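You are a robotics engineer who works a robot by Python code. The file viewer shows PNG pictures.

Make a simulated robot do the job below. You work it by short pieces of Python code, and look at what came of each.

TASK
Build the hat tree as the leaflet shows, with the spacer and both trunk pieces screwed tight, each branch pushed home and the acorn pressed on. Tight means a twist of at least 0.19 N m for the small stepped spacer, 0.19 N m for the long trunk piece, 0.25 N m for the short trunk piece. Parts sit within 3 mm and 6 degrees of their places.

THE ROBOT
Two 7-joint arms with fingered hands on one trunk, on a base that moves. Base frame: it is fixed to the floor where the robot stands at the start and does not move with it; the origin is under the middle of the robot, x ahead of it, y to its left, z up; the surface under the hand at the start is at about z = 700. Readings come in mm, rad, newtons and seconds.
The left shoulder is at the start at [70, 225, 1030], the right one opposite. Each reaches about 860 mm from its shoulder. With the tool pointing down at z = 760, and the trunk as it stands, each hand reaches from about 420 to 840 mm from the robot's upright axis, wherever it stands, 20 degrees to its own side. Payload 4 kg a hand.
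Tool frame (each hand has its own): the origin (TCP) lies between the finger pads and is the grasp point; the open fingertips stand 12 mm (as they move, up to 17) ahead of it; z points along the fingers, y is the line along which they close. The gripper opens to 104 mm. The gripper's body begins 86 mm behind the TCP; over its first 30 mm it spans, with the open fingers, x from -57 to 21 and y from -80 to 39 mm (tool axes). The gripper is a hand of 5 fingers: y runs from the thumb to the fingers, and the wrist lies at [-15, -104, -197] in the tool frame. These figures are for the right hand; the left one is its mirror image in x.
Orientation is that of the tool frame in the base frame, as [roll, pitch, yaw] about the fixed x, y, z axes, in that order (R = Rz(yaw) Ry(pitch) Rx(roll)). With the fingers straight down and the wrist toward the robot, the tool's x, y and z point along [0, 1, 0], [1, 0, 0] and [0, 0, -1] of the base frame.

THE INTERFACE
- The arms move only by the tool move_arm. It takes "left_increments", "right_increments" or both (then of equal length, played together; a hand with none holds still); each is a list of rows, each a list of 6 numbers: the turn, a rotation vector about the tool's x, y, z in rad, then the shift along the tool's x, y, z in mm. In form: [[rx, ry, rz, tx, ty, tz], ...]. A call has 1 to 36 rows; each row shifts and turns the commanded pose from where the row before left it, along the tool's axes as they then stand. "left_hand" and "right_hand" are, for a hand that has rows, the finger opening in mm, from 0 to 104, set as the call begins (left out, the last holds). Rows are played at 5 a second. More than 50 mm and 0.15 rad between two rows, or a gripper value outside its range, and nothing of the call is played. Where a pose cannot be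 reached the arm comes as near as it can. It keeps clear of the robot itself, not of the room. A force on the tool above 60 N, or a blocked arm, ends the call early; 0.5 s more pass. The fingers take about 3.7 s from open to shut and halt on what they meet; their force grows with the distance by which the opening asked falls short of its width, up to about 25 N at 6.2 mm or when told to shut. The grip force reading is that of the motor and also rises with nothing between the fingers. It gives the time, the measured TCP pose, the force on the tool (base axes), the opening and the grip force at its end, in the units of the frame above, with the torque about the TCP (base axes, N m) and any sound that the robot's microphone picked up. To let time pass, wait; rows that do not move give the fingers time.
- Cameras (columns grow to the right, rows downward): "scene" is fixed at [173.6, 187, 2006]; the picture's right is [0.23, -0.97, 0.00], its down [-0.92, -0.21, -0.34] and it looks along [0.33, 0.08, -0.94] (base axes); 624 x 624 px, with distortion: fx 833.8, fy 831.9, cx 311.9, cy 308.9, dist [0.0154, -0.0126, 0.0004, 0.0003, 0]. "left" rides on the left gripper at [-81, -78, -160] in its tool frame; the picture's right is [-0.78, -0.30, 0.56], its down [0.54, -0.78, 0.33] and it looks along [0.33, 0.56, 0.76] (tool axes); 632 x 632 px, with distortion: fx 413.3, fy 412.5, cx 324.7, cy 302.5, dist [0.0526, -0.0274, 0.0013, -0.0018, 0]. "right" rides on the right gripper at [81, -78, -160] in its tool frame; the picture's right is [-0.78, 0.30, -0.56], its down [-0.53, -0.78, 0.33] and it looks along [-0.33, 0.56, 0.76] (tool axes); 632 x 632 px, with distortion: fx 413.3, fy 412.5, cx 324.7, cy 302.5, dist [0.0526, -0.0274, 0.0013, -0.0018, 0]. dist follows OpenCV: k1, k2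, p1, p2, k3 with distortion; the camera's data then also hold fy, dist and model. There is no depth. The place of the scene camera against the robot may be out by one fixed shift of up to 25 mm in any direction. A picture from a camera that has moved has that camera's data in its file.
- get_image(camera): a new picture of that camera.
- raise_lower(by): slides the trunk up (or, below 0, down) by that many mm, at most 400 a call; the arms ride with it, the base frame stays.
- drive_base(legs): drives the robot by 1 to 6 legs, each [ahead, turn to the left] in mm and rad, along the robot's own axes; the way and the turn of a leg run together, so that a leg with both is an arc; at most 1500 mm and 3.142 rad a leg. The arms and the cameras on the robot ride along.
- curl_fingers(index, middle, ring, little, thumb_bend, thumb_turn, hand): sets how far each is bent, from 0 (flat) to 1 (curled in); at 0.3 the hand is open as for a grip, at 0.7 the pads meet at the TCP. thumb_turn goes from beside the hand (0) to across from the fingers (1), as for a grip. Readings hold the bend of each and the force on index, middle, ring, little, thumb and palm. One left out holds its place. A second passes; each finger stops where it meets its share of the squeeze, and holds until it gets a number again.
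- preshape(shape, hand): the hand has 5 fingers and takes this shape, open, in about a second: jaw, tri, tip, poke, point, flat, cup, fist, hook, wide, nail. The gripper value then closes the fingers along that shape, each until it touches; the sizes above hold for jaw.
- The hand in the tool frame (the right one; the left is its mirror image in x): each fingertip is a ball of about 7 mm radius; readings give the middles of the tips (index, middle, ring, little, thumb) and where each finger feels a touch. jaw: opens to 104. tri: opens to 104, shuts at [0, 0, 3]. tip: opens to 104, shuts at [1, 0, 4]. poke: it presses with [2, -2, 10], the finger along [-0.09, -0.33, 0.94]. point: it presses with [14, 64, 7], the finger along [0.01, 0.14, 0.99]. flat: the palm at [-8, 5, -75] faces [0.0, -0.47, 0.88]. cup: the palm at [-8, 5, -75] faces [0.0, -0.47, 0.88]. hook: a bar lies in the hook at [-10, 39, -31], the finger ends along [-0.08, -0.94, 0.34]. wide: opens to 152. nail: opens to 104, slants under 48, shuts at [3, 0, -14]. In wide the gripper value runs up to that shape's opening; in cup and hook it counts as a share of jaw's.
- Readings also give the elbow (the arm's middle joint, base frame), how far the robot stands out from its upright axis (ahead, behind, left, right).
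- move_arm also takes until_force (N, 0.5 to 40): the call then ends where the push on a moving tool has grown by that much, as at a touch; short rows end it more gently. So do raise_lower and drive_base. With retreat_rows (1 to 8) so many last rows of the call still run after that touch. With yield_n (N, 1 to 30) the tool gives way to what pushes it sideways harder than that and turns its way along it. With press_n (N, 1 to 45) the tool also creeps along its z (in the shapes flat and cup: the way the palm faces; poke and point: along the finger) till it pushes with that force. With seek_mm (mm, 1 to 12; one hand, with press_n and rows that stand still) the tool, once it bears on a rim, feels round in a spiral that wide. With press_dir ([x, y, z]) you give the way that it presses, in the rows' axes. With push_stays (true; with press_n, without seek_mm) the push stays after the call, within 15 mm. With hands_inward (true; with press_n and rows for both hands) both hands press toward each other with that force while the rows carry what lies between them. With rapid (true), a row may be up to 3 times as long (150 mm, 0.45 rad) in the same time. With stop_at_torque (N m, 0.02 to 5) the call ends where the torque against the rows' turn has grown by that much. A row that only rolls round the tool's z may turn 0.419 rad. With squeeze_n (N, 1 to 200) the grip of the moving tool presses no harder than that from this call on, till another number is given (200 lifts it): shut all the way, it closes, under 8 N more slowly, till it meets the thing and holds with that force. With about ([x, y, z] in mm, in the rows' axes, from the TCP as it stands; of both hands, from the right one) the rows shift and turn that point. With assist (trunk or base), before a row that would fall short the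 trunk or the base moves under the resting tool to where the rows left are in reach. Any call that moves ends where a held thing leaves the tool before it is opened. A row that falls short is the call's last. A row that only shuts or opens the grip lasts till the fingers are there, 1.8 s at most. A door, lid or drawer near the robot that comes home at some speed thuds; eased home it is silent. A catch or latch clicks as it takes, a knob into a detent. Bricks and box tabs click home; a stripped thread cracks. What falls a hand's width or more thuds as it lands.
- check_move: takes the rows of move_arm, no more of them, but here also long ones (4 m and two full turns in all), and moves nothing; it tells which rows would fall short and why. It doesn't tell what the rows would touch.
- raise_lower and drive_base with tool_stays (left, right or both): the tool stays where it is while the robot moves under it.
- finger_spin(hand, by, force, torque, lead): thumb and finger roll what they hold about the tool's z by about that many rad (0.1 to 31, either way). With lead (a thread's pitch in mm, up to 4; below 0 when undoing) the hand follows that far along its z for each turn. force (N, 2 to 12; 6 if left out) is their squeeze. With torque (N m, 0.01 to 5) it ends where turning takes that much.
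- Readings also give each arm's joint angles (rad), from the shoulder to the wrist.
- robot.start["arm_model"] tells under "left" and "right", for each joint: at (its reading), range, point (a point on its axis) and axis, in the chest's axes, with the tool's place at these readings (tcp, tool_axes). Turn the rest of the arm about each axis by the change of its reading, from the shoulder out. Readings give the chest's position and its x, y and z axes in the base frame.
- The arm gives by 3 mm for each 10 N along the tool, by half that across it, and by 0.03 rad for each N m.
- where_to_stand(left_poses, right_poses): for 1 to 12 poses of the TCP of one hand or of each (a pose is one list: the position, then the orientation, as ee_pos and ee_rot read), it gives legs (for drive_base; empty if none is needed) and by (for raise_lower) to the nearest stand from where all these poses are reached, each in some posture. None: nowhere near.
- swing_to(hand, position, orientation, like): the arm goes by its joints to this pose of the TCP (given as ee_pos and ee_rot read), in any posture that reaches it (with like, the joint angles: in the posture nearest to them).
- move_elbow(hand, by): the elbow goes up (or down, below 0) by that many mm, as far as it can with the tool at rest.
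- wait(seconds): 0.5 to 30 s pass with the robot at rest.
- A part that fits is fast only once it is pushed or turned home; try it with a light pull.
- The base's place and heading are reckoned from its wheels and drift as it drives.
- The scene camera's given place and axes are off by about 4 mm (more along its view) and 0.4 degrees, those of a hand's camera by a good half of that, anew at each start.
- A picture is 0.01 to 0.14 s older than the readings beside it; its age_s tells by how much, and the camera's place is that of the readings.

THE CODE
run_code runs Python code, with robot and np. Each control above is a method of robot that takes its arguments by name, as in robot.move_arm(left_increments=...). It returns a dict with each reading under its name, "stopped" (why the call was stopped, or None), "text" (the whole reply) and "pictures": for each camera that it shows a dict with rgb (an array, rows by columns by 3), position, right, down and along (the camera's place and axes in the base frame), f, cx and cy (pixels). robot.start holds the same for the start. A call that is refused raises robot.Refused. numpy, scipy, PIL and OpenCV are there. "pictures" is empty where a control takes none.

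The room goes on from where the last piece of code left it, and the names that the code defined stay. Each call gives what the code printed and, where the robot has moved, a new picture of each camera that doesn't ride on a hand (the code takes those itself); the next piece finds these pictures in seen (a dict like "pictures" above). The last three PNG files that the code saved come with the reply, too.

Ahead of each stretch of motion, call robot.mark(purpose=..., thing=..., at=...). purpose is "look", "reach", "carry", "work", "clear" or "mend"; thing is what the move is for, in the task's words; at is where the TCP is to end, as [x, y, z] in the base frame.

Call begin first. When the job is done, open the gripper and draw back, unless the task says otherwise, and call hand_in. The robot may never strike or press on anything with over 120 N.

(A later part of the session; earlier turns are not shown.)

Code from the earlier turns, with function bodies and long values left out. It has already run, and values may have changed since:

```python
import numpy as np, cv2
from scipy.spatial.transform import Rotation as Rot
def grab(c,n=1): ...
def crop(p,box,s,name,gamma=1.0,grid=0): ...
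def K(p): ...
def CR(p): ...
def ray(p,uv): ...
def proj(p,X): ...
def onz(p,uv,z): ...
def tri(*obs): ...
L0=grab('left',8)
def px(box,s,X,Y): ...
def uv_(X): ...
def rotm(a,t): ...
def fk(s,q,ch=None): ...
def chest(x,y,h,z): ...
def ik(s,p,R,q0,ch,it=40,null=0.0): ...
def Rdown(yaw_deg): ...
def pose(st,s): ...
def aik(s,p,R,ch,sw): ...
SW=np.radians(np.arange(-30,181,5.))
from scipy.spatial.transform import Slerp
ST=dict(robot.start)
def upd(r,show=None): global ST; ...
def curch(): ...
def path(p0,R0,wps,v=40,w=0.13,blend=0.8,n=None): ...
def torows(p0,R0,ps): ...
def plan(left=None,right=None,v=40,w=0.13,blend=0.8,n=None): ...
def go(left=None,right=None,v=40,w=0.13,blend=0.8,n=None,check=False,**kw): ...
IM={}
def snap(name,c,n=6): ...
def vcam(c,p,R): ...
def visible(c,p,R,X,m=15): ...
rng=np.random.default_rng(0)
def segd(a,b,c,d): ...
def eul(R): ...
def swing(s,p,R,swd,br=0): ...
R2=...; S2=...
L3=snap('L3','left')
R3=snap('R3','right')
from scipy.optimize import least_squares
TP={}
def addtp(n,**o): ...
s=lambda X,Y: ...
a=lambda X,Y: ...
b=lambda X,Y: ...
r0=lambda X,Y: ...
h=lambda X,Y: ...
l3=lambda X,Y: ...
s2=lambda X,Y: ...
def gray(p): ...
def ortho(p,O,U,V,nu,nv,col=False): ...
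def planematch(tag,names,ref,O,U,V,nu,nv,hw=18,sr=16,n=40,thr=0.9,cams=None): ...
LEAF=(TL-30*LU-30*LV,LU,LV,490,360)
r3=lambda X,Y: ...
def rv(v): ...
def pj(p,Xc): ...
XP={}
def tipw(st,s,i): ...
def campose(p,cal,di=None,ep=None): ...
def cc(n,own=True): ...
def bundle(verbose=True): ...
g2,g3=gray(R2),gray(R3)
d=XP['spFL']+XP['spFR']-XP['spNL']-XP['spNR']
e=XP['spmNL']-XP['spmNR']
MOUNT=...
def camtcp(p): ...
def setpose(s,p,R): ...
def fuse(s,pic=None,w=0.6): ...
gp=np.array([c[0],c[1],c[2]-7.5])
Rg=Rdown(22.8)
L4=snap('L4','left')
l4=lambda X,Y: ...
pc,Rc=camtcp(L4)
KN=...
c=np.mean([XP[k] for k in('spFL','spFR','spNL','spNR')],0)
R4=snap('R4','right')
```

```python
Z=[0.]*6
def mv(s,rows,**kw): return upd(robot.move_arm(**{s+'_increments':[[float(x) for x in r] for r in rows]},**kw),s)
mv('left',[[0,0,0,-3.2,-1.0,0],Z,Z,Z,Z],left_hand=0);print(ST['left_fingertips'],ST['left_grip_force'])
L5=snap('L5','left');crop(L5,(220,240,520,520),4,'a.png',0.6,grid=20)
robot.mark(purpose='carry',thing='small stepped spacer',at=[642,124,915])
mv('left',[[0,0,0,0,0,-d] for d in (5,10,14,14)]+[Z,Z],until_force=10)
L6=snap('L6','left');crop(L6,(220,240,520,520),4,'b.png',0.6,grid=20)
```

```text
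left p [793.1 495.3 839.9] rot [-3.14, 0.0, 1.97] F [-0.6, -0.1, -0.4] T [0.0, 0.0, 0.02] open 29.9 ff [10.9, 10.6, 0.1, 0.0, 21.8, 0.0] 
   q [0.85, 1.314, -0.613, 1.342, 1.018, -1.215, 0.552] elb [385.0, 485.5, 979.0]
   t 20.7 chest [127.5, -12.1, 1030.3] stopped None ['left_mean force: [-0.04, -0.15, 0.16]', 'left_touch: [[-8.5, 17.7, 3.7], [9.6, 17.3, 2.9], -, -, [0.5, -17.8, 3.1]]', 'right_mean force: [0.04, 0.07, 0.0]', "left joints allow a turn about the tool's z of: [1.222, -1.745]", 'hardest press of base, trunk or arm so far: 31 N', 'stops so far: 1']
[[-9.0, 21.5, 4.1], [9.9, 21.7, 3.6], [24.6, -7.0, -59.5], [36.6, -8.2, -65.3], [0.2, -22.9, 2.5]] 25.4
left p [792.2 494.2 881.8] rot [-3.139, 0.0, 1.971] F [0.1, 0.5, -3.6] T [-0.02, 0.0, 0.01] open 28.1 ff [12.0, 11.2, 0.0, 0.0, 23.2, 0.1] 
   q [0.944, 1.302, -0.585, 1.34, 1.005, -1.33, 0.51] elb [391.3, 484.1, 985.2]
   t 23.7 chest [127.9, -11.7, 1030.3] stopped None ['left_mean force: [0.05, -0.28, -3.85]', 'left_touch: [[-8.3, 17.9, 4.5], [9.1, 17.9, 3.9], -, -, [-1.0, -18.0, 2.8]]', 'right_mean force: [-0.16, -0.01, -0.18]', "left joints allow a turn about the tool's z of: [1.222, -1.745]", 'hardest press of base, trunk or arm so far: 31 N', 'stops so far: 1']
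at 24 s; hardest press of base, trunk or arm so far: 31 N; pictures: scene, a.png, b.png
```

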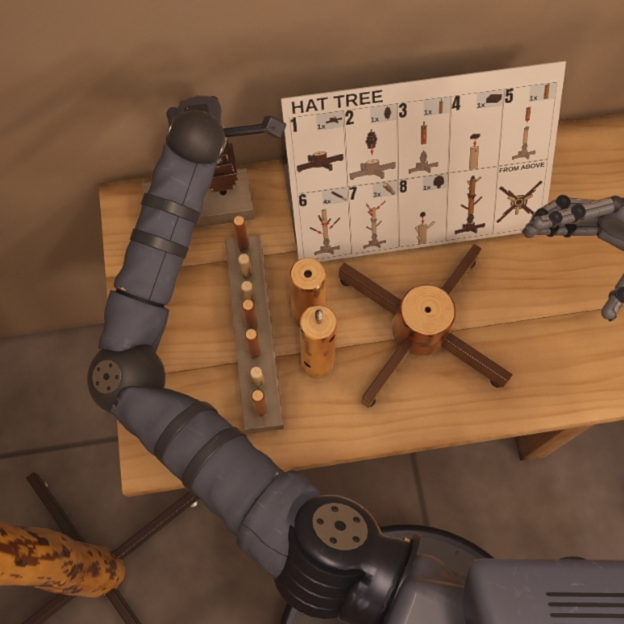

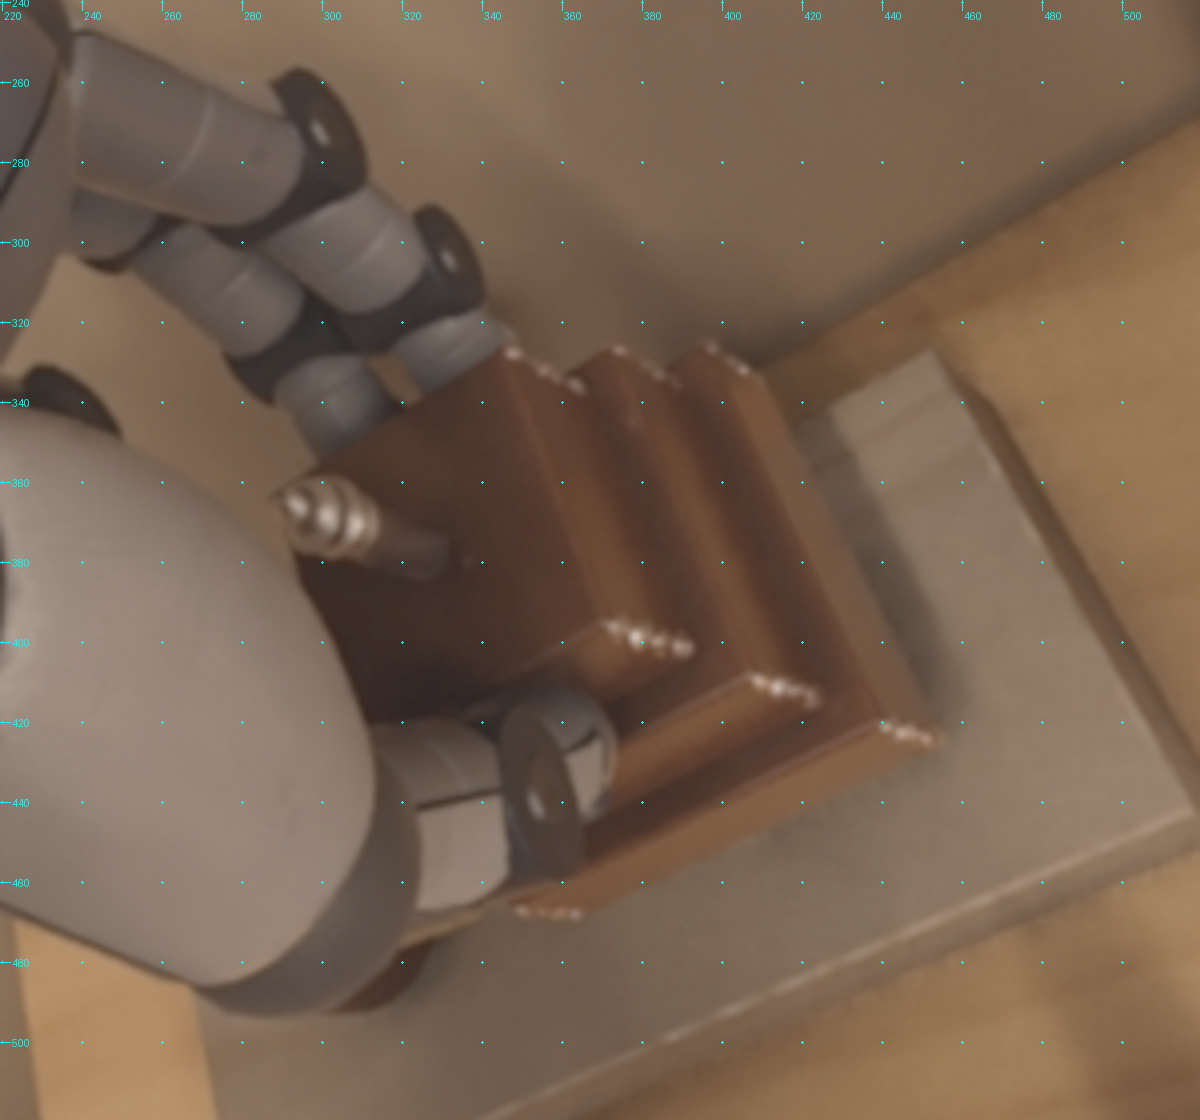

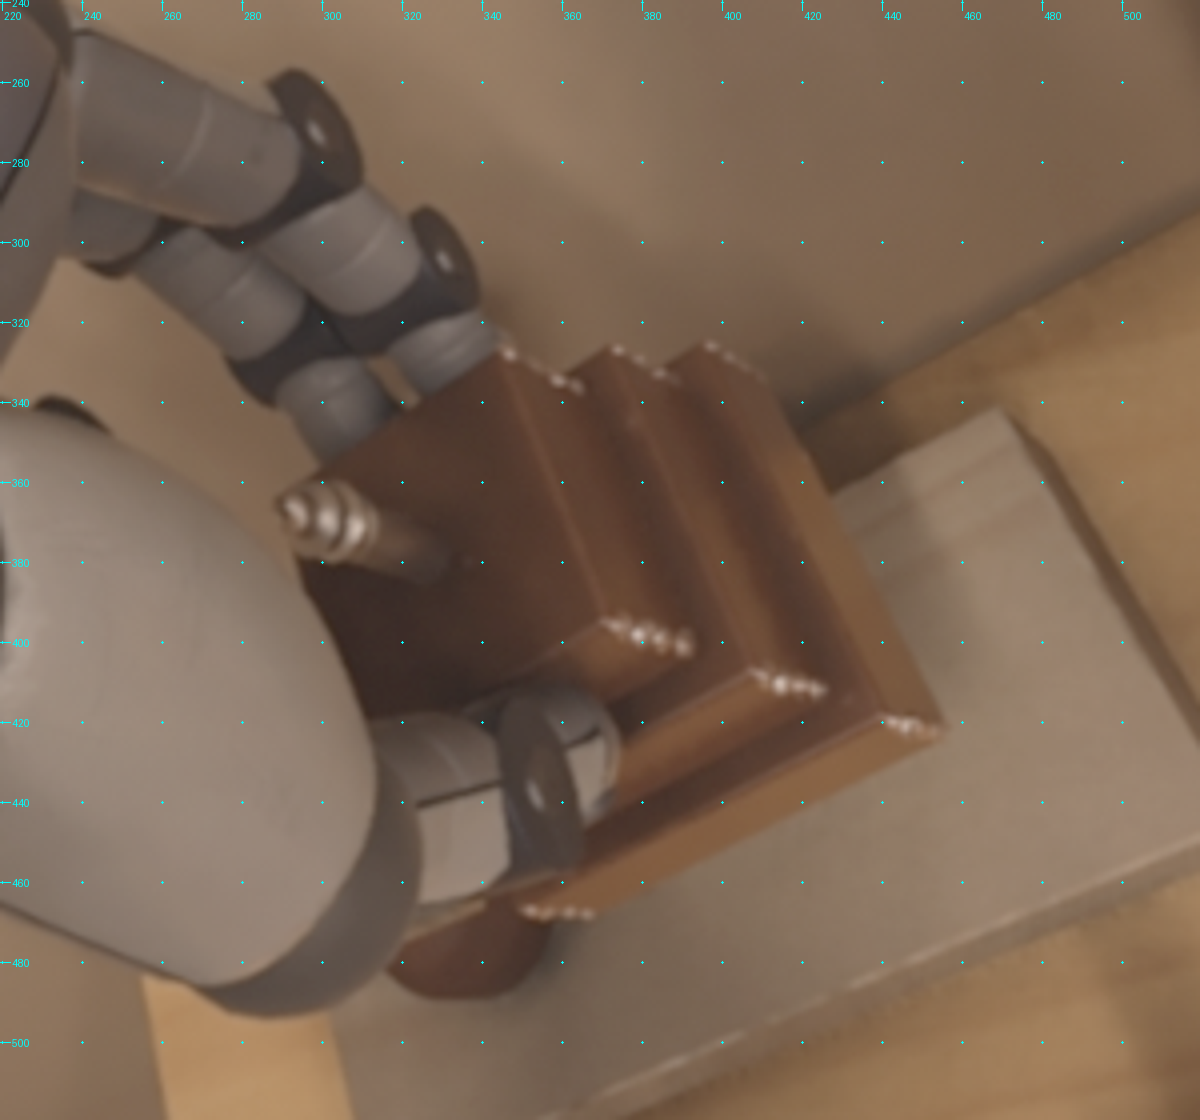

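```python
upd(robot.raise_lower(by=210),'both')
R5=snap('R5','right');crop(R5,(0,0,632,632),2,'a.png',0.7,grid=50)
def handsph(s,op=104,shape='jaw'):
    g=op/2+7;L=[(-15,-104,-197,44),(-15,-71,-153,33),(-15,-48,-122,31),(0,-18,-100,23),(-35,-18,-100,23),(6,14,-80,16),(-18,16,-78,16),(-44,8,-82,16),
       (8,-35,-88,22),(4,-38-.3*g,-52,15),(1,-22-.7*g,-20,10),(0,-g,3,9),(86,-86,-171,27),(42,-80,-165,16)]
    for x in ((8,-10) if shape=='tri' else (7,-11,-28,-45)):
        L+=[(x,34+.32*g,-44,11),(x,18+.72*g,-15,10),(x,g,3,8),(x,26+.15*g,-60,11)]
    if shape=='tri': L+=[(-27,22,-38,12),(-42,16,-46,12),(-25,-4,-48,12),(-37,-6,-54,12)]
    A=np.array(L,float)
    if s=='left':A[:,0]*=-1
    return A
def hs(s,p,R,op=104,shape='jaw'):
    A=handsph(s,op,shape);return np.c_[A[:,:3]@R.T+p,A[:,3]]
def armsph(S,E,W):
    t=np.linspace(0,1,8)[:,None]
    return np.vstack([np.c_[S+(E-S)*t,np.linspace(62,46,8)],np.c_[E+(W-E)*t,np.full(8,44)]])
HUB=XP['hub'].copy();print(HUB)
LFP=np.array([XP[k] for k in XP if k.startswith('lf')]);LFC=LFP.mean(0);LFN=np.linalg.svd(LFP-LFC)[2][2];LFN*=np.sign(LFN[2]);print(LFC,LFN)
p0,R0_=pose(ST,'right');q0=np.array(ST['right_joint angles']);best=[]
T=np.array([HUB+[dx,dy,dz] for dx,dy in((35,0),(-35,0),(0,35),(0,-35)) for dz in(0,110)])
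for R in Rot.random(150000,random_state=2).as_matrix():
    ang=np.arccos(np.clip((np.trace(R0_.T@R)-1)/2,-1,1))
    if ang>1.9: continue
    az=np.radians(rng.uniform(-150,-70));cp=HUB+[np.cos(az)*rng.uniform(220,300),0,0];rr=rng.uniform(210,290);cp=HUB+[rr*np.cos(az),rr*np.sin(az),rng.uniform(70,150)]
    p=cp-R@MOUNT['right'][0]
    if (R@MOUNT['right'][1])[:,2]@(HUB-cp)<0.7*rr: continue
    if not visible('right',p,R,T).all(): continue
    H=hs('right',p,R);rad=np.hypot(*(H[:,:2]-HUB[:2]).T)-H[:,3]
    if (H[:,2]-H[:,3]).min()<775 or ((H[:,:3]-LFC)@LFN-H[:,3]).min()<35 or rad.min()<125: continue
    o=aik('right',p,R,curch(),SW)
    if o is None: continue
    ok=o[3][:,0]>0.25
    if ok.any():
        dq=np.linalg.norm(o[0][ok,0]-q0,axis=1);best.append((ang,dq.min(),p,R,o[0][ok,0][dq.argmin()],cp,np.degrees(az),rr))
best.sort(key=lambda x:x[0]+.3*x[1]+x[7]/200)
print(len(best))
for b_ in best[:4]: print(b_,proj(vcam('right',b_[2],b_[3]),[HUB,HUB+[0,0,140]]))
```

```text
left p [ 792.1  494.4 1090.5] rot [-3.139, 0.0, 1.971] F [0.4, 0.8, -4.6] T [0.0, -0.01, -0.03] open 28.0 ff [11.9, 11.7, 0.0, 0.0, 23.5, 0.0] 
   q [0.962, 1.309, -0.611, 1.342, 1.014, -1.323, 0.515] elb [391.2, 483.5, 1197.6]
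right p [ 580.1    5.5 1386.7] rot [1.255, -1.445, -1.961] F [-0.2, 0.5, -0.2] T [-0.01, 0.02, 0.01] open 103.9 ff [0.0, 0.0, 0.0, 0.1, 0.0, 0.1] 
   q [1.215, 0.009, -0.51, 1.344, 2.129, -1.274, 0.733] elb [458.9, -303.1, 1140.6]
   t 27.1 chest [127.5, -11.7, 1238.4] stopped None ['left_touch: [[-8.4, 18.1, 3.7], [9.7, 18.0, 4.0], -, -, [0.5, -17.5, 3.0]]', 'hardest press of base, trunk or arm so far: 31 N', 'stops so far: 1']
[641.515 124.083 794.668]
[810.971 247.64  810.003] [-0.804 -0.326  0.497]
10
(np.float64(1.3388316496080261), np.float64(0.9534960162014465), array([565.622, -27.053, 908.062]), array([[ 0.824,  0.037, -0.565],
       [ 0.463,  0.531,  0.709],
       [ 0.326, -0.846,  0.421]]), array([ 0.762,  0.101, -0.934,  0.771,  2.04 , -1.644,  0.939]), array([ 719.793, -144.607,  933.063]), np.float64(-73.75740589869041), 279.8603949303734) [[272.49   74.074]
 [ 79.824 192.768]]
(np.float64(1.3162180684270368), np.float64(2.112722819164125), array([614.646, -23.623, 826.412]), array([[-0.364,  0.878,  0.31 ],
       [ 0.611, -0.027,  0.792],
       [ 0.704,  0.477, -0.527]]), array([ 0.079,  0.176, -0.616,  1.529,  1.551, -0.281, -0.602]), array([467.126, -98.865, 930.284]), np.float64(-128.03222090386294), 283.0500027036072) [[137.926 373.853]
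 [ 65.623 155.736]]
(np.float64(1.4933978491868802), np.float64(2.1212343714729793), array([635.718, -31.083, 828.688]), array([[-0.506,  0.777,  0.376],
       [ 0.757,  0.191,  0.625],
       [ 0.413,  0.6  , -0.685]]), array([ 0.253,  0.296, -0.829,  1.549,  1.066, -0.163, -0.259]), array([474.185, -84.748, 924.812]), np.float64(-128.7040660662598), 267.5994649156299) [[ 88.685 321.976]
 [102.638  73.744]]
(np.float64(1.4170966802172609), np.float64(2.4479381637121818), array([636.278, -17.797, 885.588]), array([[-0.501,  0.743,  0.445],
       [ 0.465, -0.203,  0.862],
       [ 0.73 ,  0.638, -0.244]]), array([-0.007, -0.107, -0.303,  1.433,  2.008, -0.586, -1.254]), array([ 466.737, -102.304,  933.825]), np.float64(-127.66930026922405), 286.004095600416) [[148.88  548.132]
 [ 85.365 328.143]]
at 27 s; hardest press of base, trunk or arm so far: 31 N; pictures: scene, a.png
```

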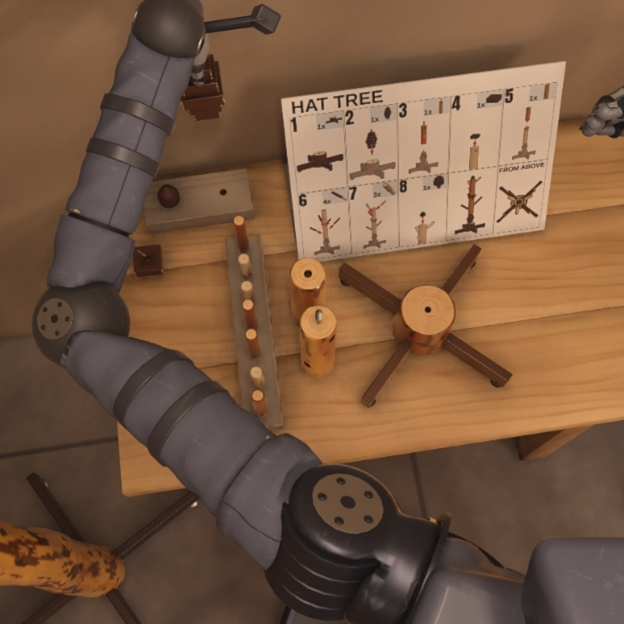

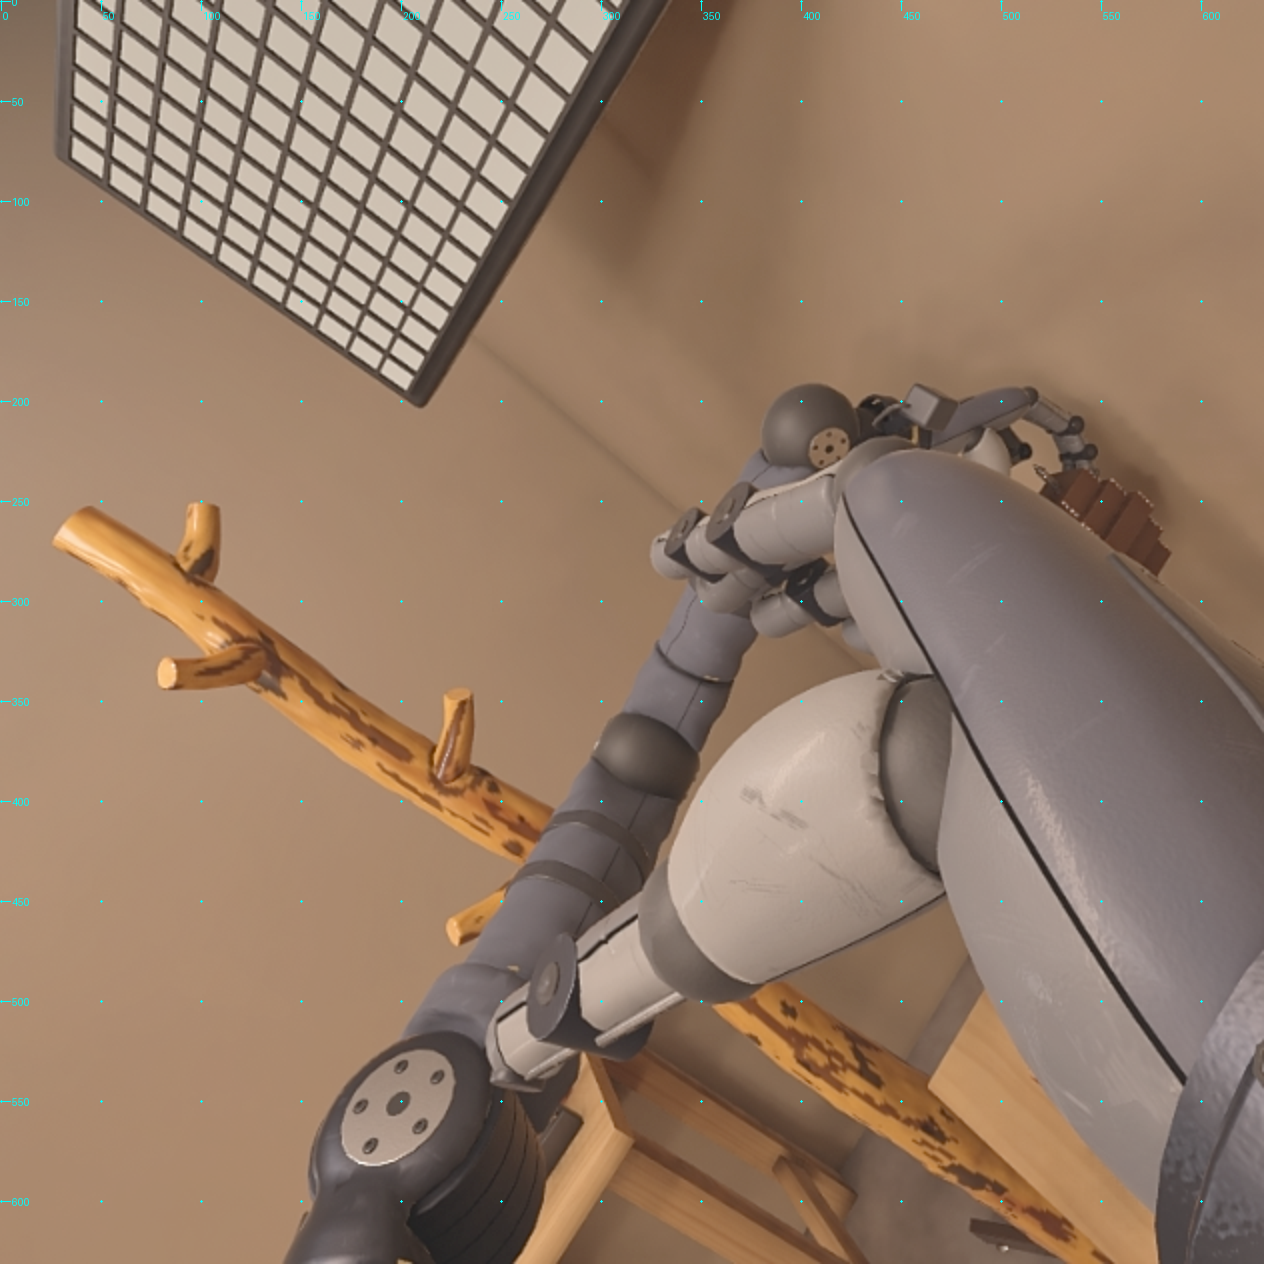

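```python
print('lamp',tri((cc('R2'),(118,126)),(cc('R5'),(210,203))));Lz=tri((cc('R2'),(118,126)),(cc('R5'),(210,203)))[0][2]
print(onz(cc('R5'),(28,78),Lz),onz(cc('R5'),(330,0),Lz),onz(cc('R5'),(30,0),Lz))
print('A',tri((cc('R1'),(210,326)),(cc('R2'),(141,411)),(cc('R5'),(226,465))),'C',tri((cc('R1'),(28,150)),(cc('R5'),(83,337))),'B',tri((cc('R1'),(214,187)),(cc('R5'),(229,347))))
def Rside(s,az,pitch,roll=0):
    """fingers toward azimuth az, pitched down, camera side up"""
    a_,p_=np.radians([az,pitch]);z=np.array([np.cos(a_)*np.cos(p_),np.sin(a_)*np.cos(p_),-np.sin(p_)]);up=np.array([np.cos(a_)*np.sin(p_),np.sin(a_)*np.sin(p_),np.cos(p_)])
    x=up if s=='right' else -up
    return np.c_[x,np.cross(z,x),z]@rotm([0,0,1],np.radians(roll))
Ro=Rot.from_matrix([best[1][3],best[2][3]]).mean().as_matrix();po=np.array([630,-25,835.])
H=hs('right',po,Ro);print((H[:,2]-H[:,3]).min(),(np.hypot(*(H[:,:2]-HUB[:2]).T)-H[:,3]).min(),proj(vcam('right',po,Ro),[HUB,HUB+[0,0,140]]))
for yaw in (50,30,-40,-130,-150):
    Q,E,W,M,_=aik('left',HUB+[0,0,115],Rdown(yaw),curch(),np.radians([40,60,80,100]));print(yaw,M[:,0],E[2])
LW=[([700,330,1095],Rdown(25)),([642,140,1085],Rdown(30)),(HUB+[0,0,185],Rdown(32))]
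RW=[([610,-70,1150],Slerp([0,1],Rot.from_matrix([R0_,Ro]))(0.45).as_matrix()),(po,Ro)]
go(left=LW,right=RW,check=True)
pl=plan(left=LW,right=RW)
def sd(A,B): return (np.linalg.norm(A[:,None,:3]-B[None,:,:3],axis=2)-A[:,None,3]-B[None,:,3]).min()
print([int(sd(hs('left',*l),hs('right',*r))) for l,r in zip(pl['left'],pl['right'])])
```

```text
lamp (array([ 473.199,  704.436, 1546.08 ]), [1.1, 1.1])
[ 603.29    19.572 1546.08 ] [ 815.99   438.044 1546.08 ] [ 628.315    0.059 1546.08 ]
A (array([  80.93 ,  578.526, 1188.31 ]), [1.3, 0.8, 0.8]) C (array([ 135.778,  601.185, 1567.056]), [0.8, 0.8]) B (array([ 252.971,  679.995, 1332.22 ]), [0.1, 0.1])
791.7435672150845 133.95928751405555 [[109.578 366.023]
 [ 77.139 130.281]]
50 [-0.163 -0.129  0.007  0.214] [ 497.924  357.581 1107.685]
30 [0.046 0.086 0.206 0.386] [ 477.041  388.314 1110.415]
-40 [0.418 0.418 0.418 0.418] [ 406.779  463.915 1141.07 ]
-130 [0.097 0.341 0.577 0.624] [ 487.538  396.21  1147.945]
-150 [-0.087  0.143  0.368  0.572] [ 508.092  366.994 1145.719]
16 rows: every row is in reach
left fingertips at the last pose, as now bent (base frame): [[665.0, 128.0, 975.0], [656.0, 143.0, 975.0], [625.0, 142.0, 1044.0], [617.0, 151.0, 1050.0], [623.0, 111.0, 976.0]]
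right fingertips at the last pose, as now bent (base frame): [[674.0, -14.0, 870.0], [683.0, -25.0, 860.0], [689.0, -40.0, 853.0], [687.0, -64.0, 855.0], [579.0, -28.0, 803.0]]
[315, 287, 266, 248, 230, 218, 209, 198, 193, 199, 180, 168, 164, 160, 155, 153]
at 27 s; hardest press of base, trunk or arm so far: 31 N; pictures: scene
```

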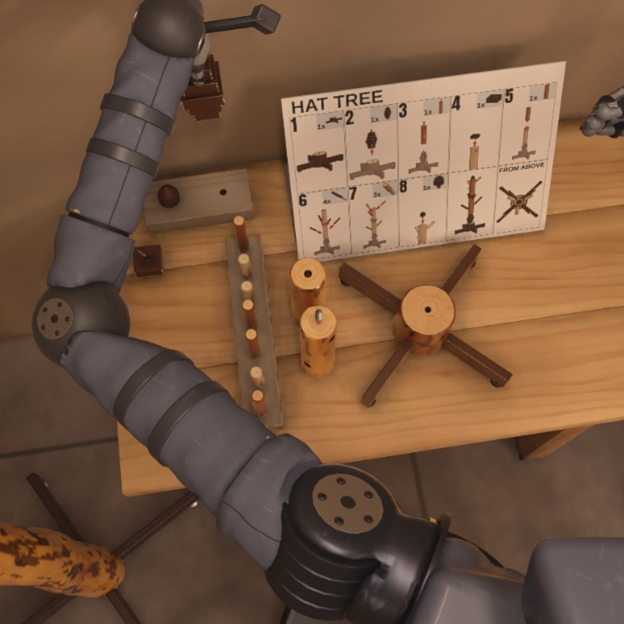

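```python
c5=cc('R5');pn=lambda c,u,v:np.cross(ray(c,u)[1],ray(c,v)[1])
e1=np.cross(pn(c5,(205,196),(312,0)),pn(c5,(35,79),(37,0)));e1/=np.linalg.norm(e1);e2=np.cross(e1,pn(c5,(205,196),(35,79)));nn=np.cross(e1,e2);C0=np.array([473,704,1546.])
for u in ((28,78),(30,0),(333,0)):
    o,d=ray(c5,u);print('lamp',o+d*((C0-o)@nn)/(d@nn))
robot.mark(purpose='carry',thing='small stepped spacer',at=[642,124,915])
go(left=LW,right=RW)
L7=snap('L7','left');R7=snap('R7','right');S7=snap('S7','scene');crop(L7,(0,0,632,632),2,'a.png',0.7,grid=50);crop(R7,(0,0,632,632),2,'b.png',0.7,grid=50)
```

```text
lamp [ 448.667  677.431 1898.13 ]
lamp [ 564.334  585.986 1897.306]
lamp [ 816.788  432.349 1542.447]
left p [642.9 122.7 980.6] rot [3.134, -0.002, 2.128] F [-0.6, 0.5, -4.7] T [0.0, -0.01, 0.02] open 27.0 ff [11.5, 12.6, 0.1, 0.0, 24.1, 0.0] 
   q [1.351, 0.887, -1.541, 2.189, 0.789, -1.836, 1.997] elb [505.0, 386.1, 1191.7]
right p [625.4 -24.5 839. ] rot [2.411, -0.599, 2.133] F [-0.1, 0.9, -0.1] T [0.02, -0.04, 0.04] open 103.9 ff [0.1, 0.1, 0.0, 0.1, 0.0, 0.1] 
   q [0.227, 0.302, -0.829, 1.574, 1.103, -0.138, -0.133] elb [218.5, -345.5, 935.2]
   t 31.4 chest [127.0, -13.9, 1239.4] stopped None ['left_touch: [[-8.0, 18.4, 3.9], [8.7, 18.5, 4.0], -, -, [0.3, -18.9, 3.0]]', "left joints allow a turn about the tool's z of: [4.712, -1.047]", "right joints allow a turn about the tool's z of: [0.349, 0.0]", 'hardest press of base, trunk or arm so far: 31 N', 'stops so far: 1']
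   err left [ 1.385 -1.383  0.932] [ 0.006 -0.005 -0.001]
   err right [-4.6  0.5  4. ] [-0.003 -0.002 -0.002]
at 31 s; hardest press of base, trunk or arm so far: 31 N; pictures: scene, a.png, b.png
```

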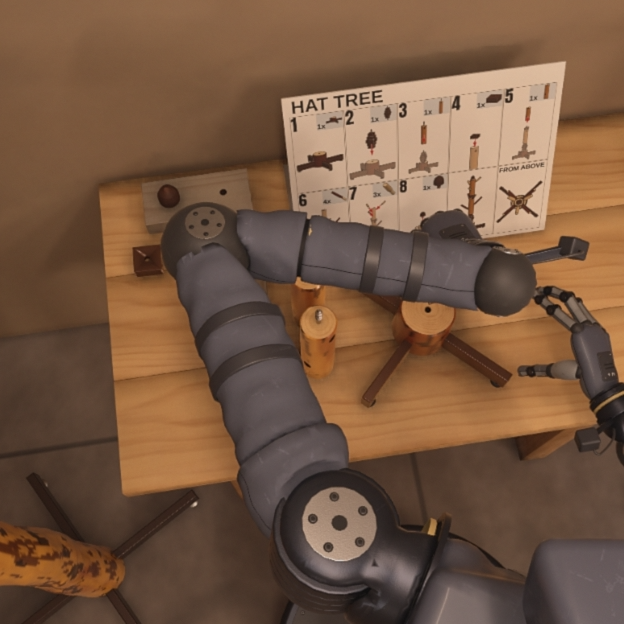

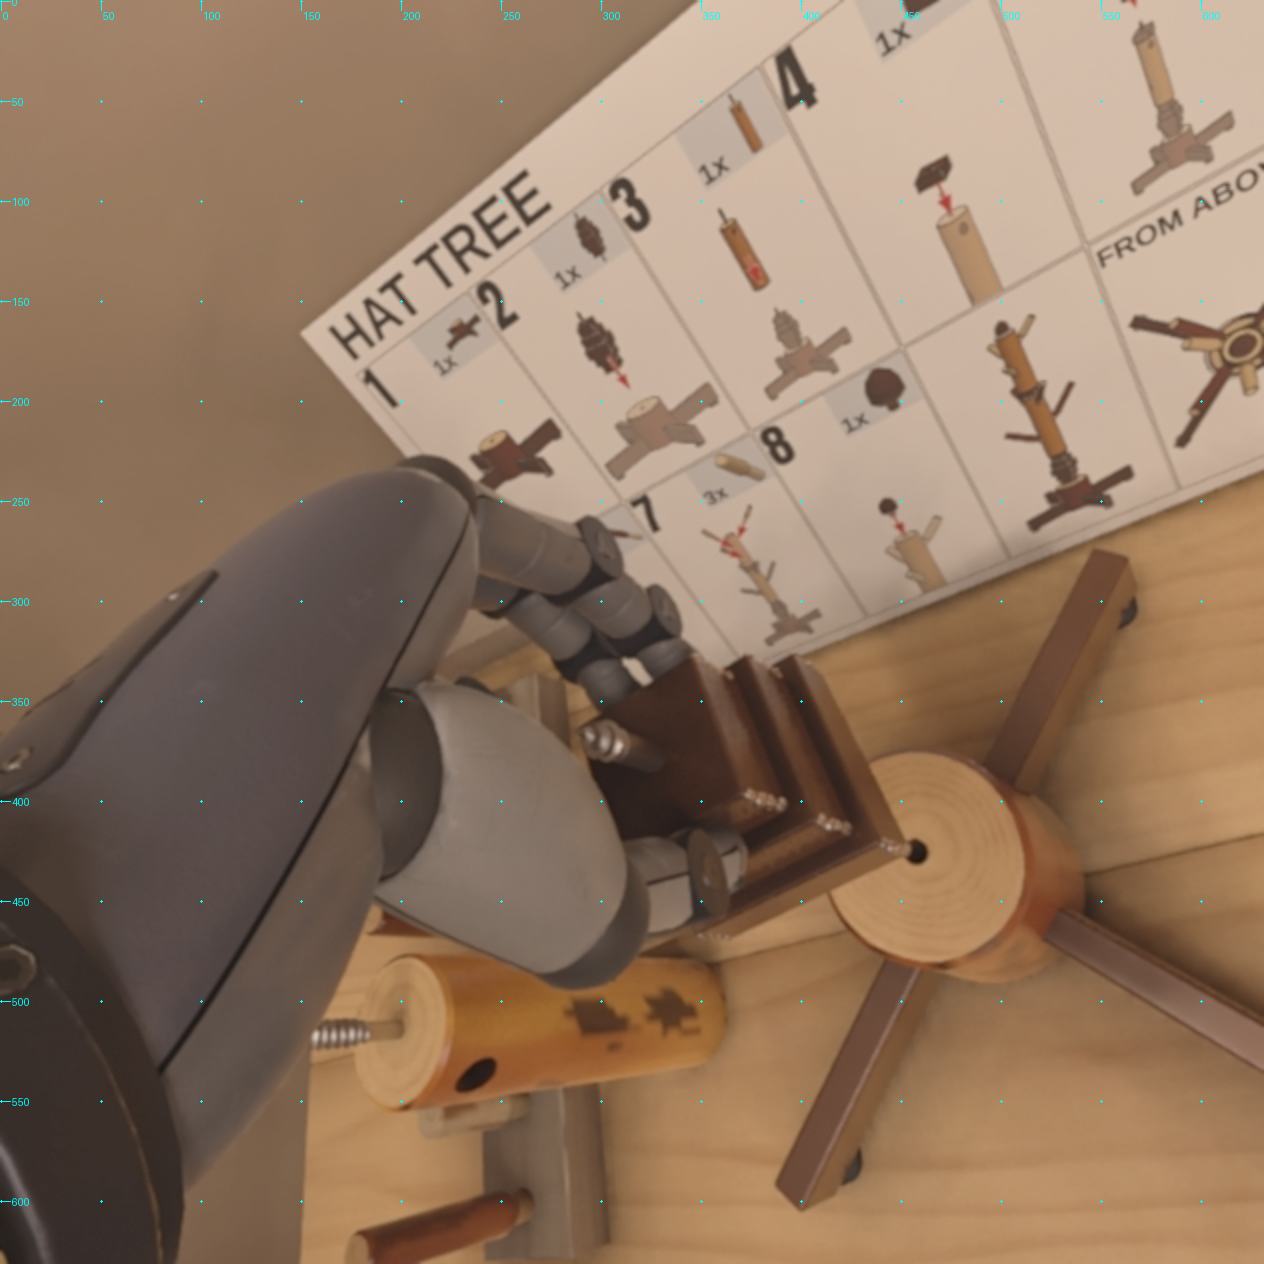

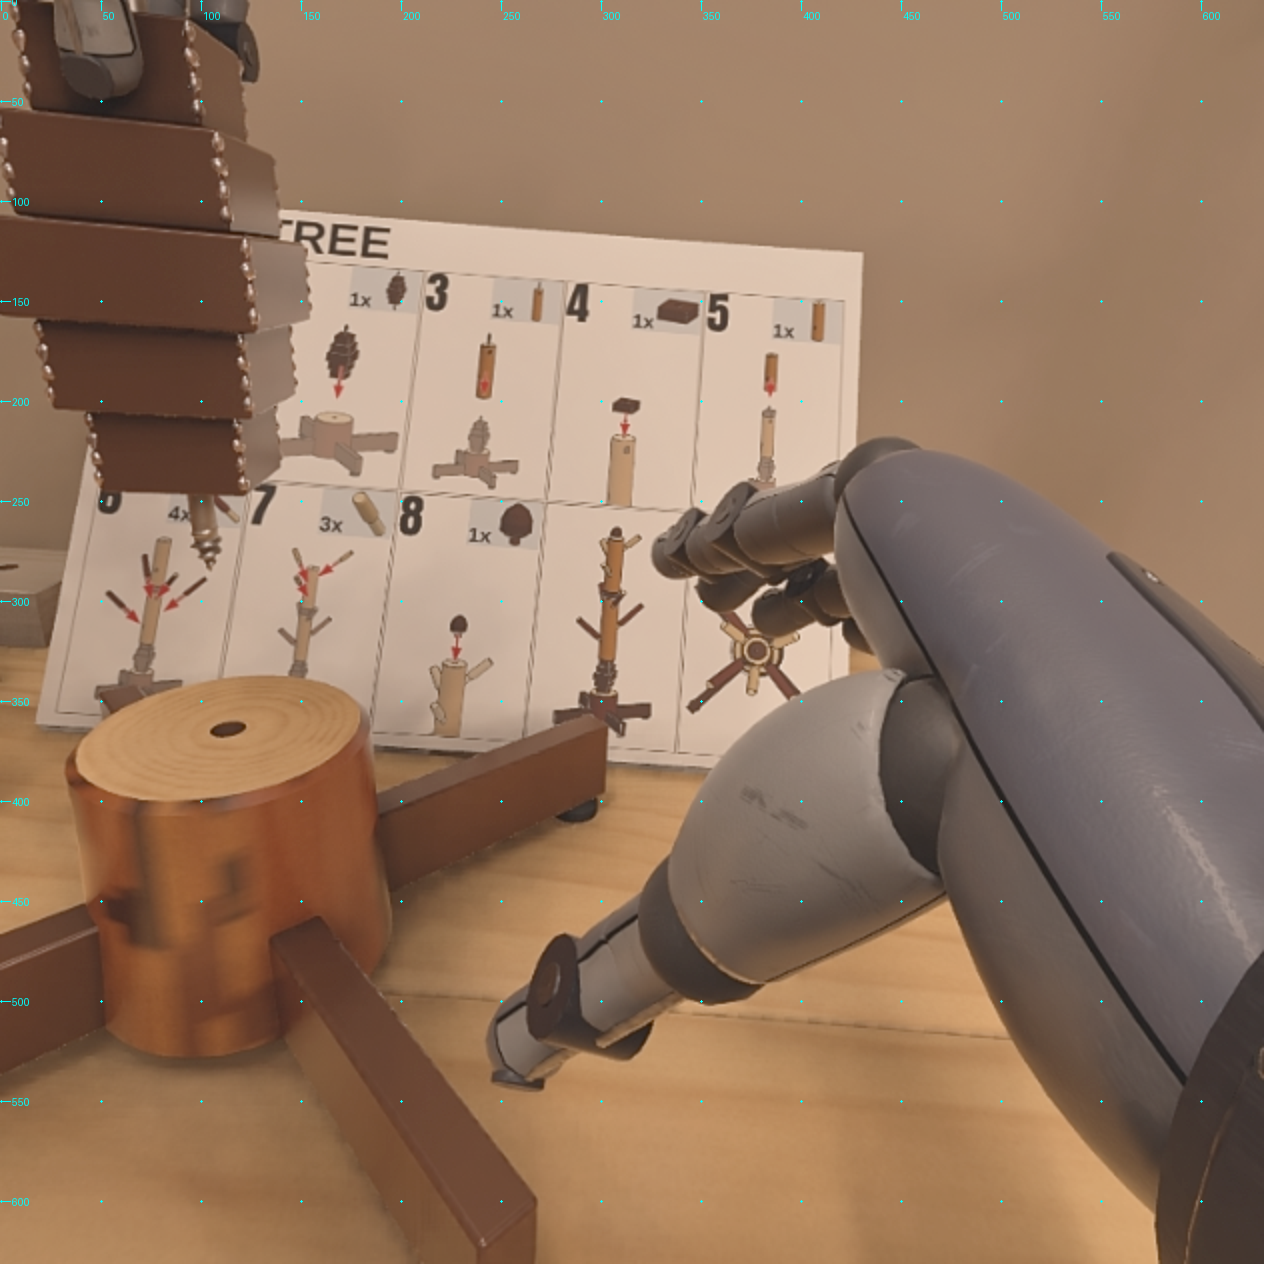

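```python
def setleaf():
    global LEAF,LFC,LFN
    P_=np.array([XP[k] for k in XP if k.startswith('lf') and len(TP[k])>=3]);LFC=P_.mean(0);LFN=np.linalg.svd(P_-LFC)[2][2];LFN*=np.sign(LFN[2])
    U=np.cross([0,0,1],LFN);U/=np.linalg.norm(U);V=np.cross(U,LFN);O=XP['leafTL']-LFN*((XP['leafTL']-LFC)@LFN)
    LEAF=(O-30*U-30*V,U,V,490,360);print('leaf rms',((P_-LFC)@LFN).std(),U,V)
setleaf()
for k in [k for k in TP if k.startswith('lf')]: del TP[k];XP.pop(k,None)
REFCAM=cc('R0');LEAFREF=LEAF
def leafmatch(names):
    cams={k:cc(k) for k in names};cams['R0']=REFCAM
    return planematch('lf',names,'R0',*LEAFREF,n=60,sr=10,cams=cams,thr=0.92)
Os=leafmatch(['S0','L0','L1','L2','R2','L7','R7'])
def blob(p,uv,r=9,dark=True):
    g=gray(p);x,y=int(round(uv[0])),int(round(uv[1]));w=g[y-r:y+r+1,x-r:x+r+1]
    bg=np.median(np.r_[w[0],w[-1],w[:,0],w[:,-1]]);fg=np.median(w[r-1:r+2,r-1:r+2]);m=np.clip(((w-bg)/(fg-bg)-0.25)*2,0,1)
    yy,xx=np.mgrid[-r:r+1,-r:r+1];return np.array([x+(m*xx).sum()/m.sum(),y+(m*yy).sum()/m.sum()])
addtp('hub',R7=blob(R7,(113.5,364),12),R0=blob(IM['R0'],TP['hub']['R0']),L0=blob(L0,TP['hub']['L0']),S0=blob(S2,TP['hub']['S0'],6))
addtp('leafTL',L7=h(299,333))
bundle();print(XP['hub'],proj(cc('L7'),XP['hub']))
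crop(L7,(280,310,480,490),6,'a.png',0.6,grid=20);crop(R7,(0,30,200,300),5,'b.png',0.6,grid=20)
```

```text
leaf rms 0.27040780327778774 [ 0.376 -0.926  0.   ] [-0.461 -0.187 -0.867]
lf {'S0': 53, 'L0': 20, 'L1': 16, 'L2': 23, 'R2': 2, 'L7': 34, 'R7': 34}
scene [-8.5 -1.7 16.4  3.  -0.1 -5.3] +- [2.6 2.4 1.7 1.8 1.8 1.3]
left [-1.6 -0.7 -2.9 -0.4 -3.2 -4.5] +- [0.5 0.4 0.9 1.2 1.5 1.3]
right [ 1.1  0.8  3.7 -2.3 -0.2  1.6] +- [1.  0.9 0.7 1.7 1.5 1.3]
EP {0: array([-2.942,  0.554, -2.723])}
L0 38 rms 0.29 max leafTL 1.2 [-0.1  0.1  0.5 -0.1 -0.9 -0.7]
L1 27 rms 0.35 max lf_145_157 1.2 [ 0.  -0.2 -0.3  0.4  0.7  0. ]
L2 27 rms 0.35 max leafTL 1.6 [ 0.5 -0.3 -0.3 -0.4 -1.9  0.1]
L3 10 rms 0.28 max spmNR 0.4 [-0.2 -0.1 -0.1 -0.7  0.3  0.5]
L4 6 rms 0.25 max spFR 0.4 [ 0.2  0.2  0.3  0.3 -0.  -0.2]
L7 35 rms 0.13 max leafTL 0.5 [-0.6  0.1 -0.  -0.3  1.7  0.6]
R0 54 rms 0.07 max lf_93_156 0.2 [ 0.1  0.2 -0.1  1.2  0.1  0.4]
R2 5 rms 0.67 max spFR 1.3 [ 0.   0.1  0.1  0.3 -0.  -0.4]
R7 35 rms 0.07 max lf_449_33 0.1 [ 0.1 -0.1 -0.1 -1.  -0.1  0.1]
S0 71 rms 0.23 max sptip 0.8 [0.]
[642.812 123.677 795.511] [456.839 425.936]
at 31 s; hardest press of base, trunk or arm so far: 31 N; pictures: a.png, b.png
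```

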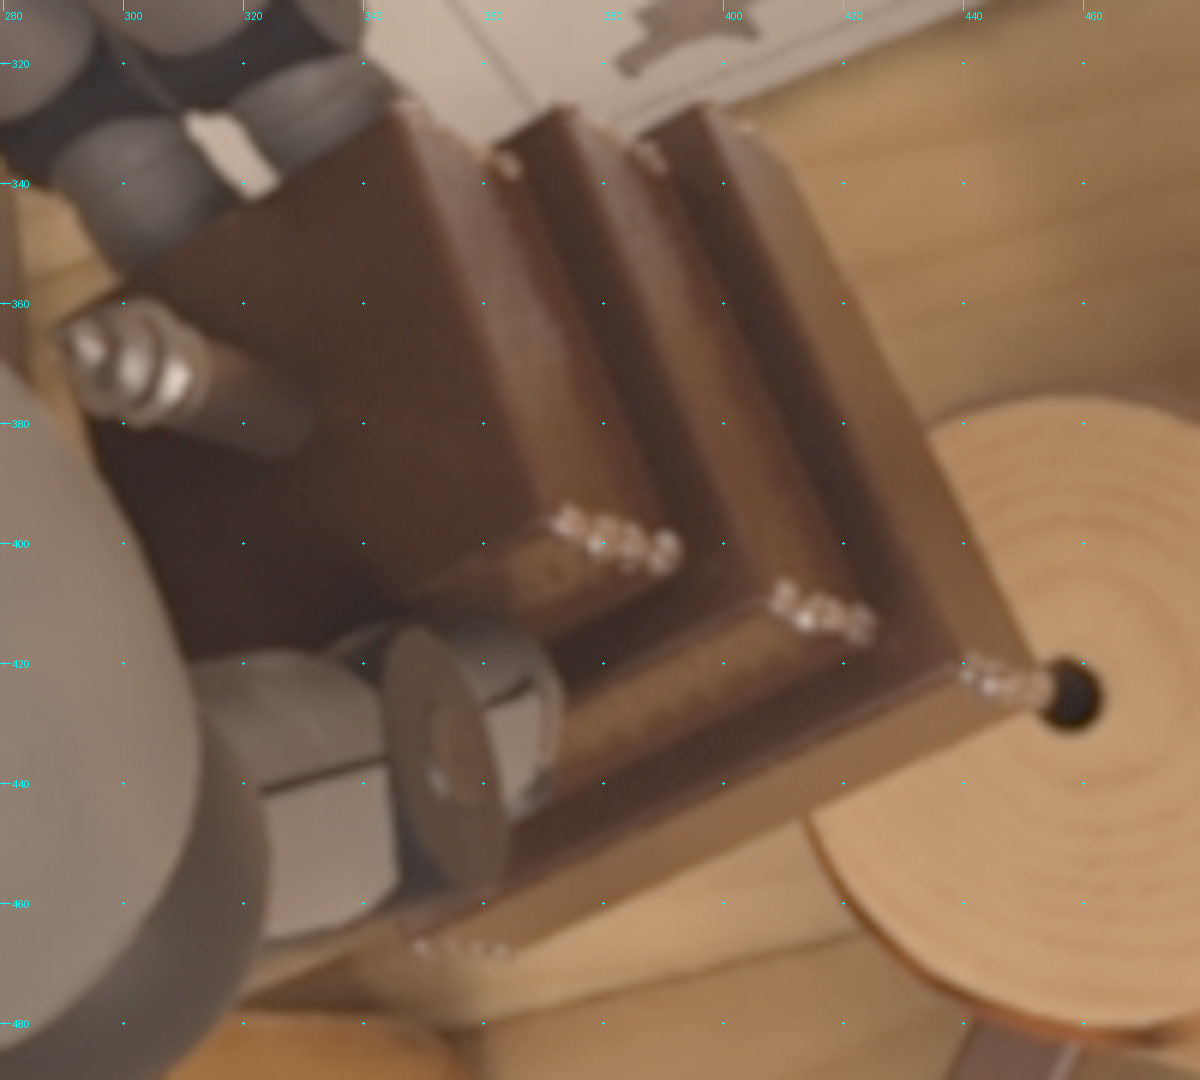

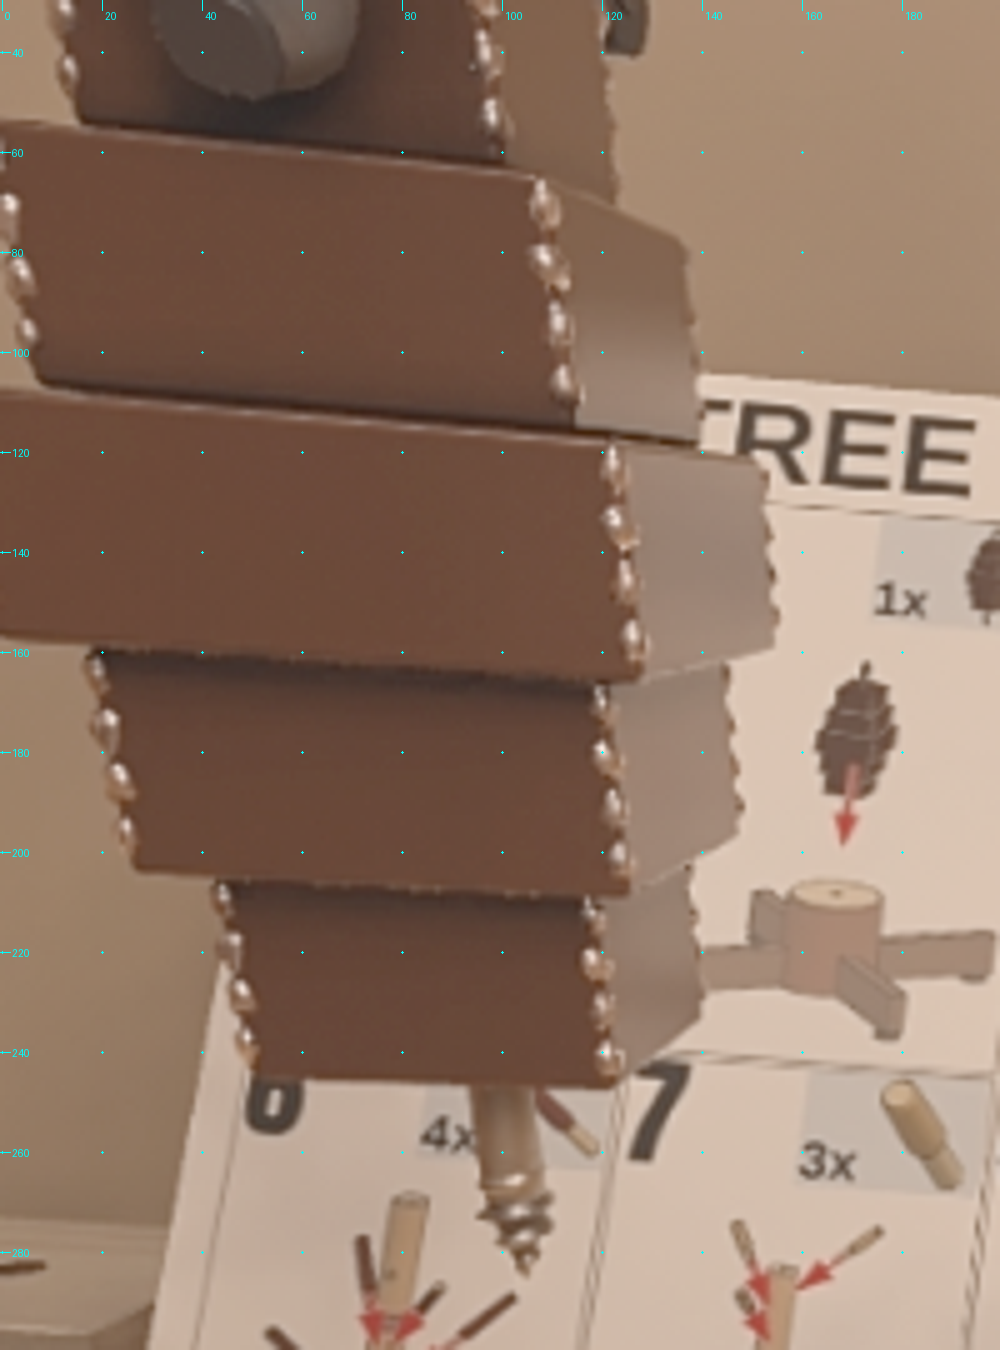

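```python
fl=lambda X,Y:px((280,310),6,X,Y);fr=lambda X,Y:px((0,30),5,X,Y)
addtp('hub',L7=fl(1068,694));bundle(False);HUB=XP['hub'].copy()
cl,cr=cc('L7'),cc('R7')
obs=[(cl,(1,-1,0,0),fl(395,98)),(cl,(1,-1,1,1),fl(562,101)),(cl,(1,-1,2,2),fl(703,99)),(cl,(-1,-1,0,0),fl(549,512)),(cl,(-1,-1,1,1),fl(766,594)),(cl,(-1,-1,2,2),fl(953,668)),(cl,(-1,1,2,2),fl(403,941)),(cl,(1,-1,2,3),fl(789,153)),(cl,(0,0,0,-1),fl(66,338)),
(cr,(-1,-1,1,1),fr(546,177)),(cr,(1,-1,1,1),fr(685,241)),(cr,(-1,-1,2,2),fr(620,438)),(cr,(1,-1,2,2),fr(764,459)),(cr,(-1,-1,2,3),fr(644,683)),(cr,(1,-1,2,3),fr(776,647)),(cr,(-1,-1,1,4),fr(630,896)),(cr,(1,-1,1,4),fr(741,832)),(cr,(-1,1,1,4),fr(133,870)),(cr,(-1,-1,0,5),fr(618,1087)),(cr,(1,-1,0,5),fr(703,1018)),(cr,(-1,1,0,5),fr(252,1077)),(cr,(0,0,0,6),fr(527,1274))]
def spm(x,k):
    z=-k[3]*x[6] if 0<=k[3]<=5 else (x[10] if k[3]<0 else -5*x[6]-x[11])
    return x[:3]+rv(x[3:6])@np.array([k[0]*x[7+k[2]]/2,k[1]*x[7+k[2]]/2,z])
sol=least_squares(lambda x:np.concatenate([proj(c_,spm(x,k))-u for c_,k,u in obs]),[643,123,988,0,0,.55,22.4,35.5,45,55,26,26]);x=sol.x
print(x,np.abs(sol.fun).max());tip=spm(x,(0,0,0,6));ax=rv(x[3:6])[:,2];print('tip',tip,'axis',ax,'hub',HUB)
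p,R=fuse('left',L7);print(p,R[:,2],'tip in tool',R.T@(tip-p),'top',R.T@(x[:3]-p),R.T@ax)
```

```text
scene [-8.4 -2.  16.2  2.7 -0.2 -5.2] +- [2.5 2.4 1.7 1.8 1.8 1.3]
left [-1.7 -0.7 -3.1 -0.4 -3.  -4.3] +- [0.4 0.4 0.9 1.2 1.5 1.3]
right [ 1.5  1.   3.7 -2.  -0.8  1.6] +- [0.9 0.9 0.7 1.6 1.4 1.3]
EP {0: array([-2.899,  0.642, -2.751])}
[642.666 121.953 987.104   0.003  -0.007   0.549  21.732  35.492  45.443
  55.536  26.35   28.189] 1.7393892023285957
tip [643.436 122.641 850.261] axis [-0.006 -0.005  1.   ] hub [643.023 123.507 795.297]
[643.622 121.818 980.07 ] [ 0.006  0.004 -1.   ] tip in tool [  0.841  -0.682 129.808] top [ 0.619 -0.688 -7.039] [-0.002 -0.    -1.   ]
at 31 s; hardest press of base, trunk or arm so far: 31 N; pictures: none, as the robot has not moved
```

```python
TIPT=R.T@(tip-p)
Rg=Rdown(32)
go(left=[(HUB+[0,0,7]-Rg@TIPT,Rg)],v=25)
R8=snap('R8','right');crop(R8,(30,260,200,420),5,'a.png',0.7,grid=20);p,R=fuse('left');print(p+R@TIPT-HUB)
```

```text
left p [641.7 126.  930.3] rot [3.141, -0.006, 2.131] F [0.4, -0.3, -4.0] T [-0.06, 0.02, 0.02] open 27.0 ff [11.6, 12.6, 0.0, 0.1, 24.1, 0.0] 
   q [1.253, 0.881, -1.59, 2.143, 0.682, -1.759, 2.019] elb [501.1, 389.9, 1168.4]
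   t 32.8 chest [127.1, -13.8, 1239.4] stopped None ['left_touch: [[-9.8, 17.3, 3.8], [8.8, 18.1, 4.2], -, -, [0.1, -18.6, 2.9]]', "left joints allow a turn about the tool's z of: [4.712, -1.047]", 'hardest press of base, trunk or arm so far: 31 N', 'stops so far: 1']
   err left [-2.347  2.844 -1.805] [0.005 0.003 0.002]
[-3.054  2.869  4.746]
at 33 s; hardest press of base, trunk or arm so far: 31 N; pictures: scene, a.png
```

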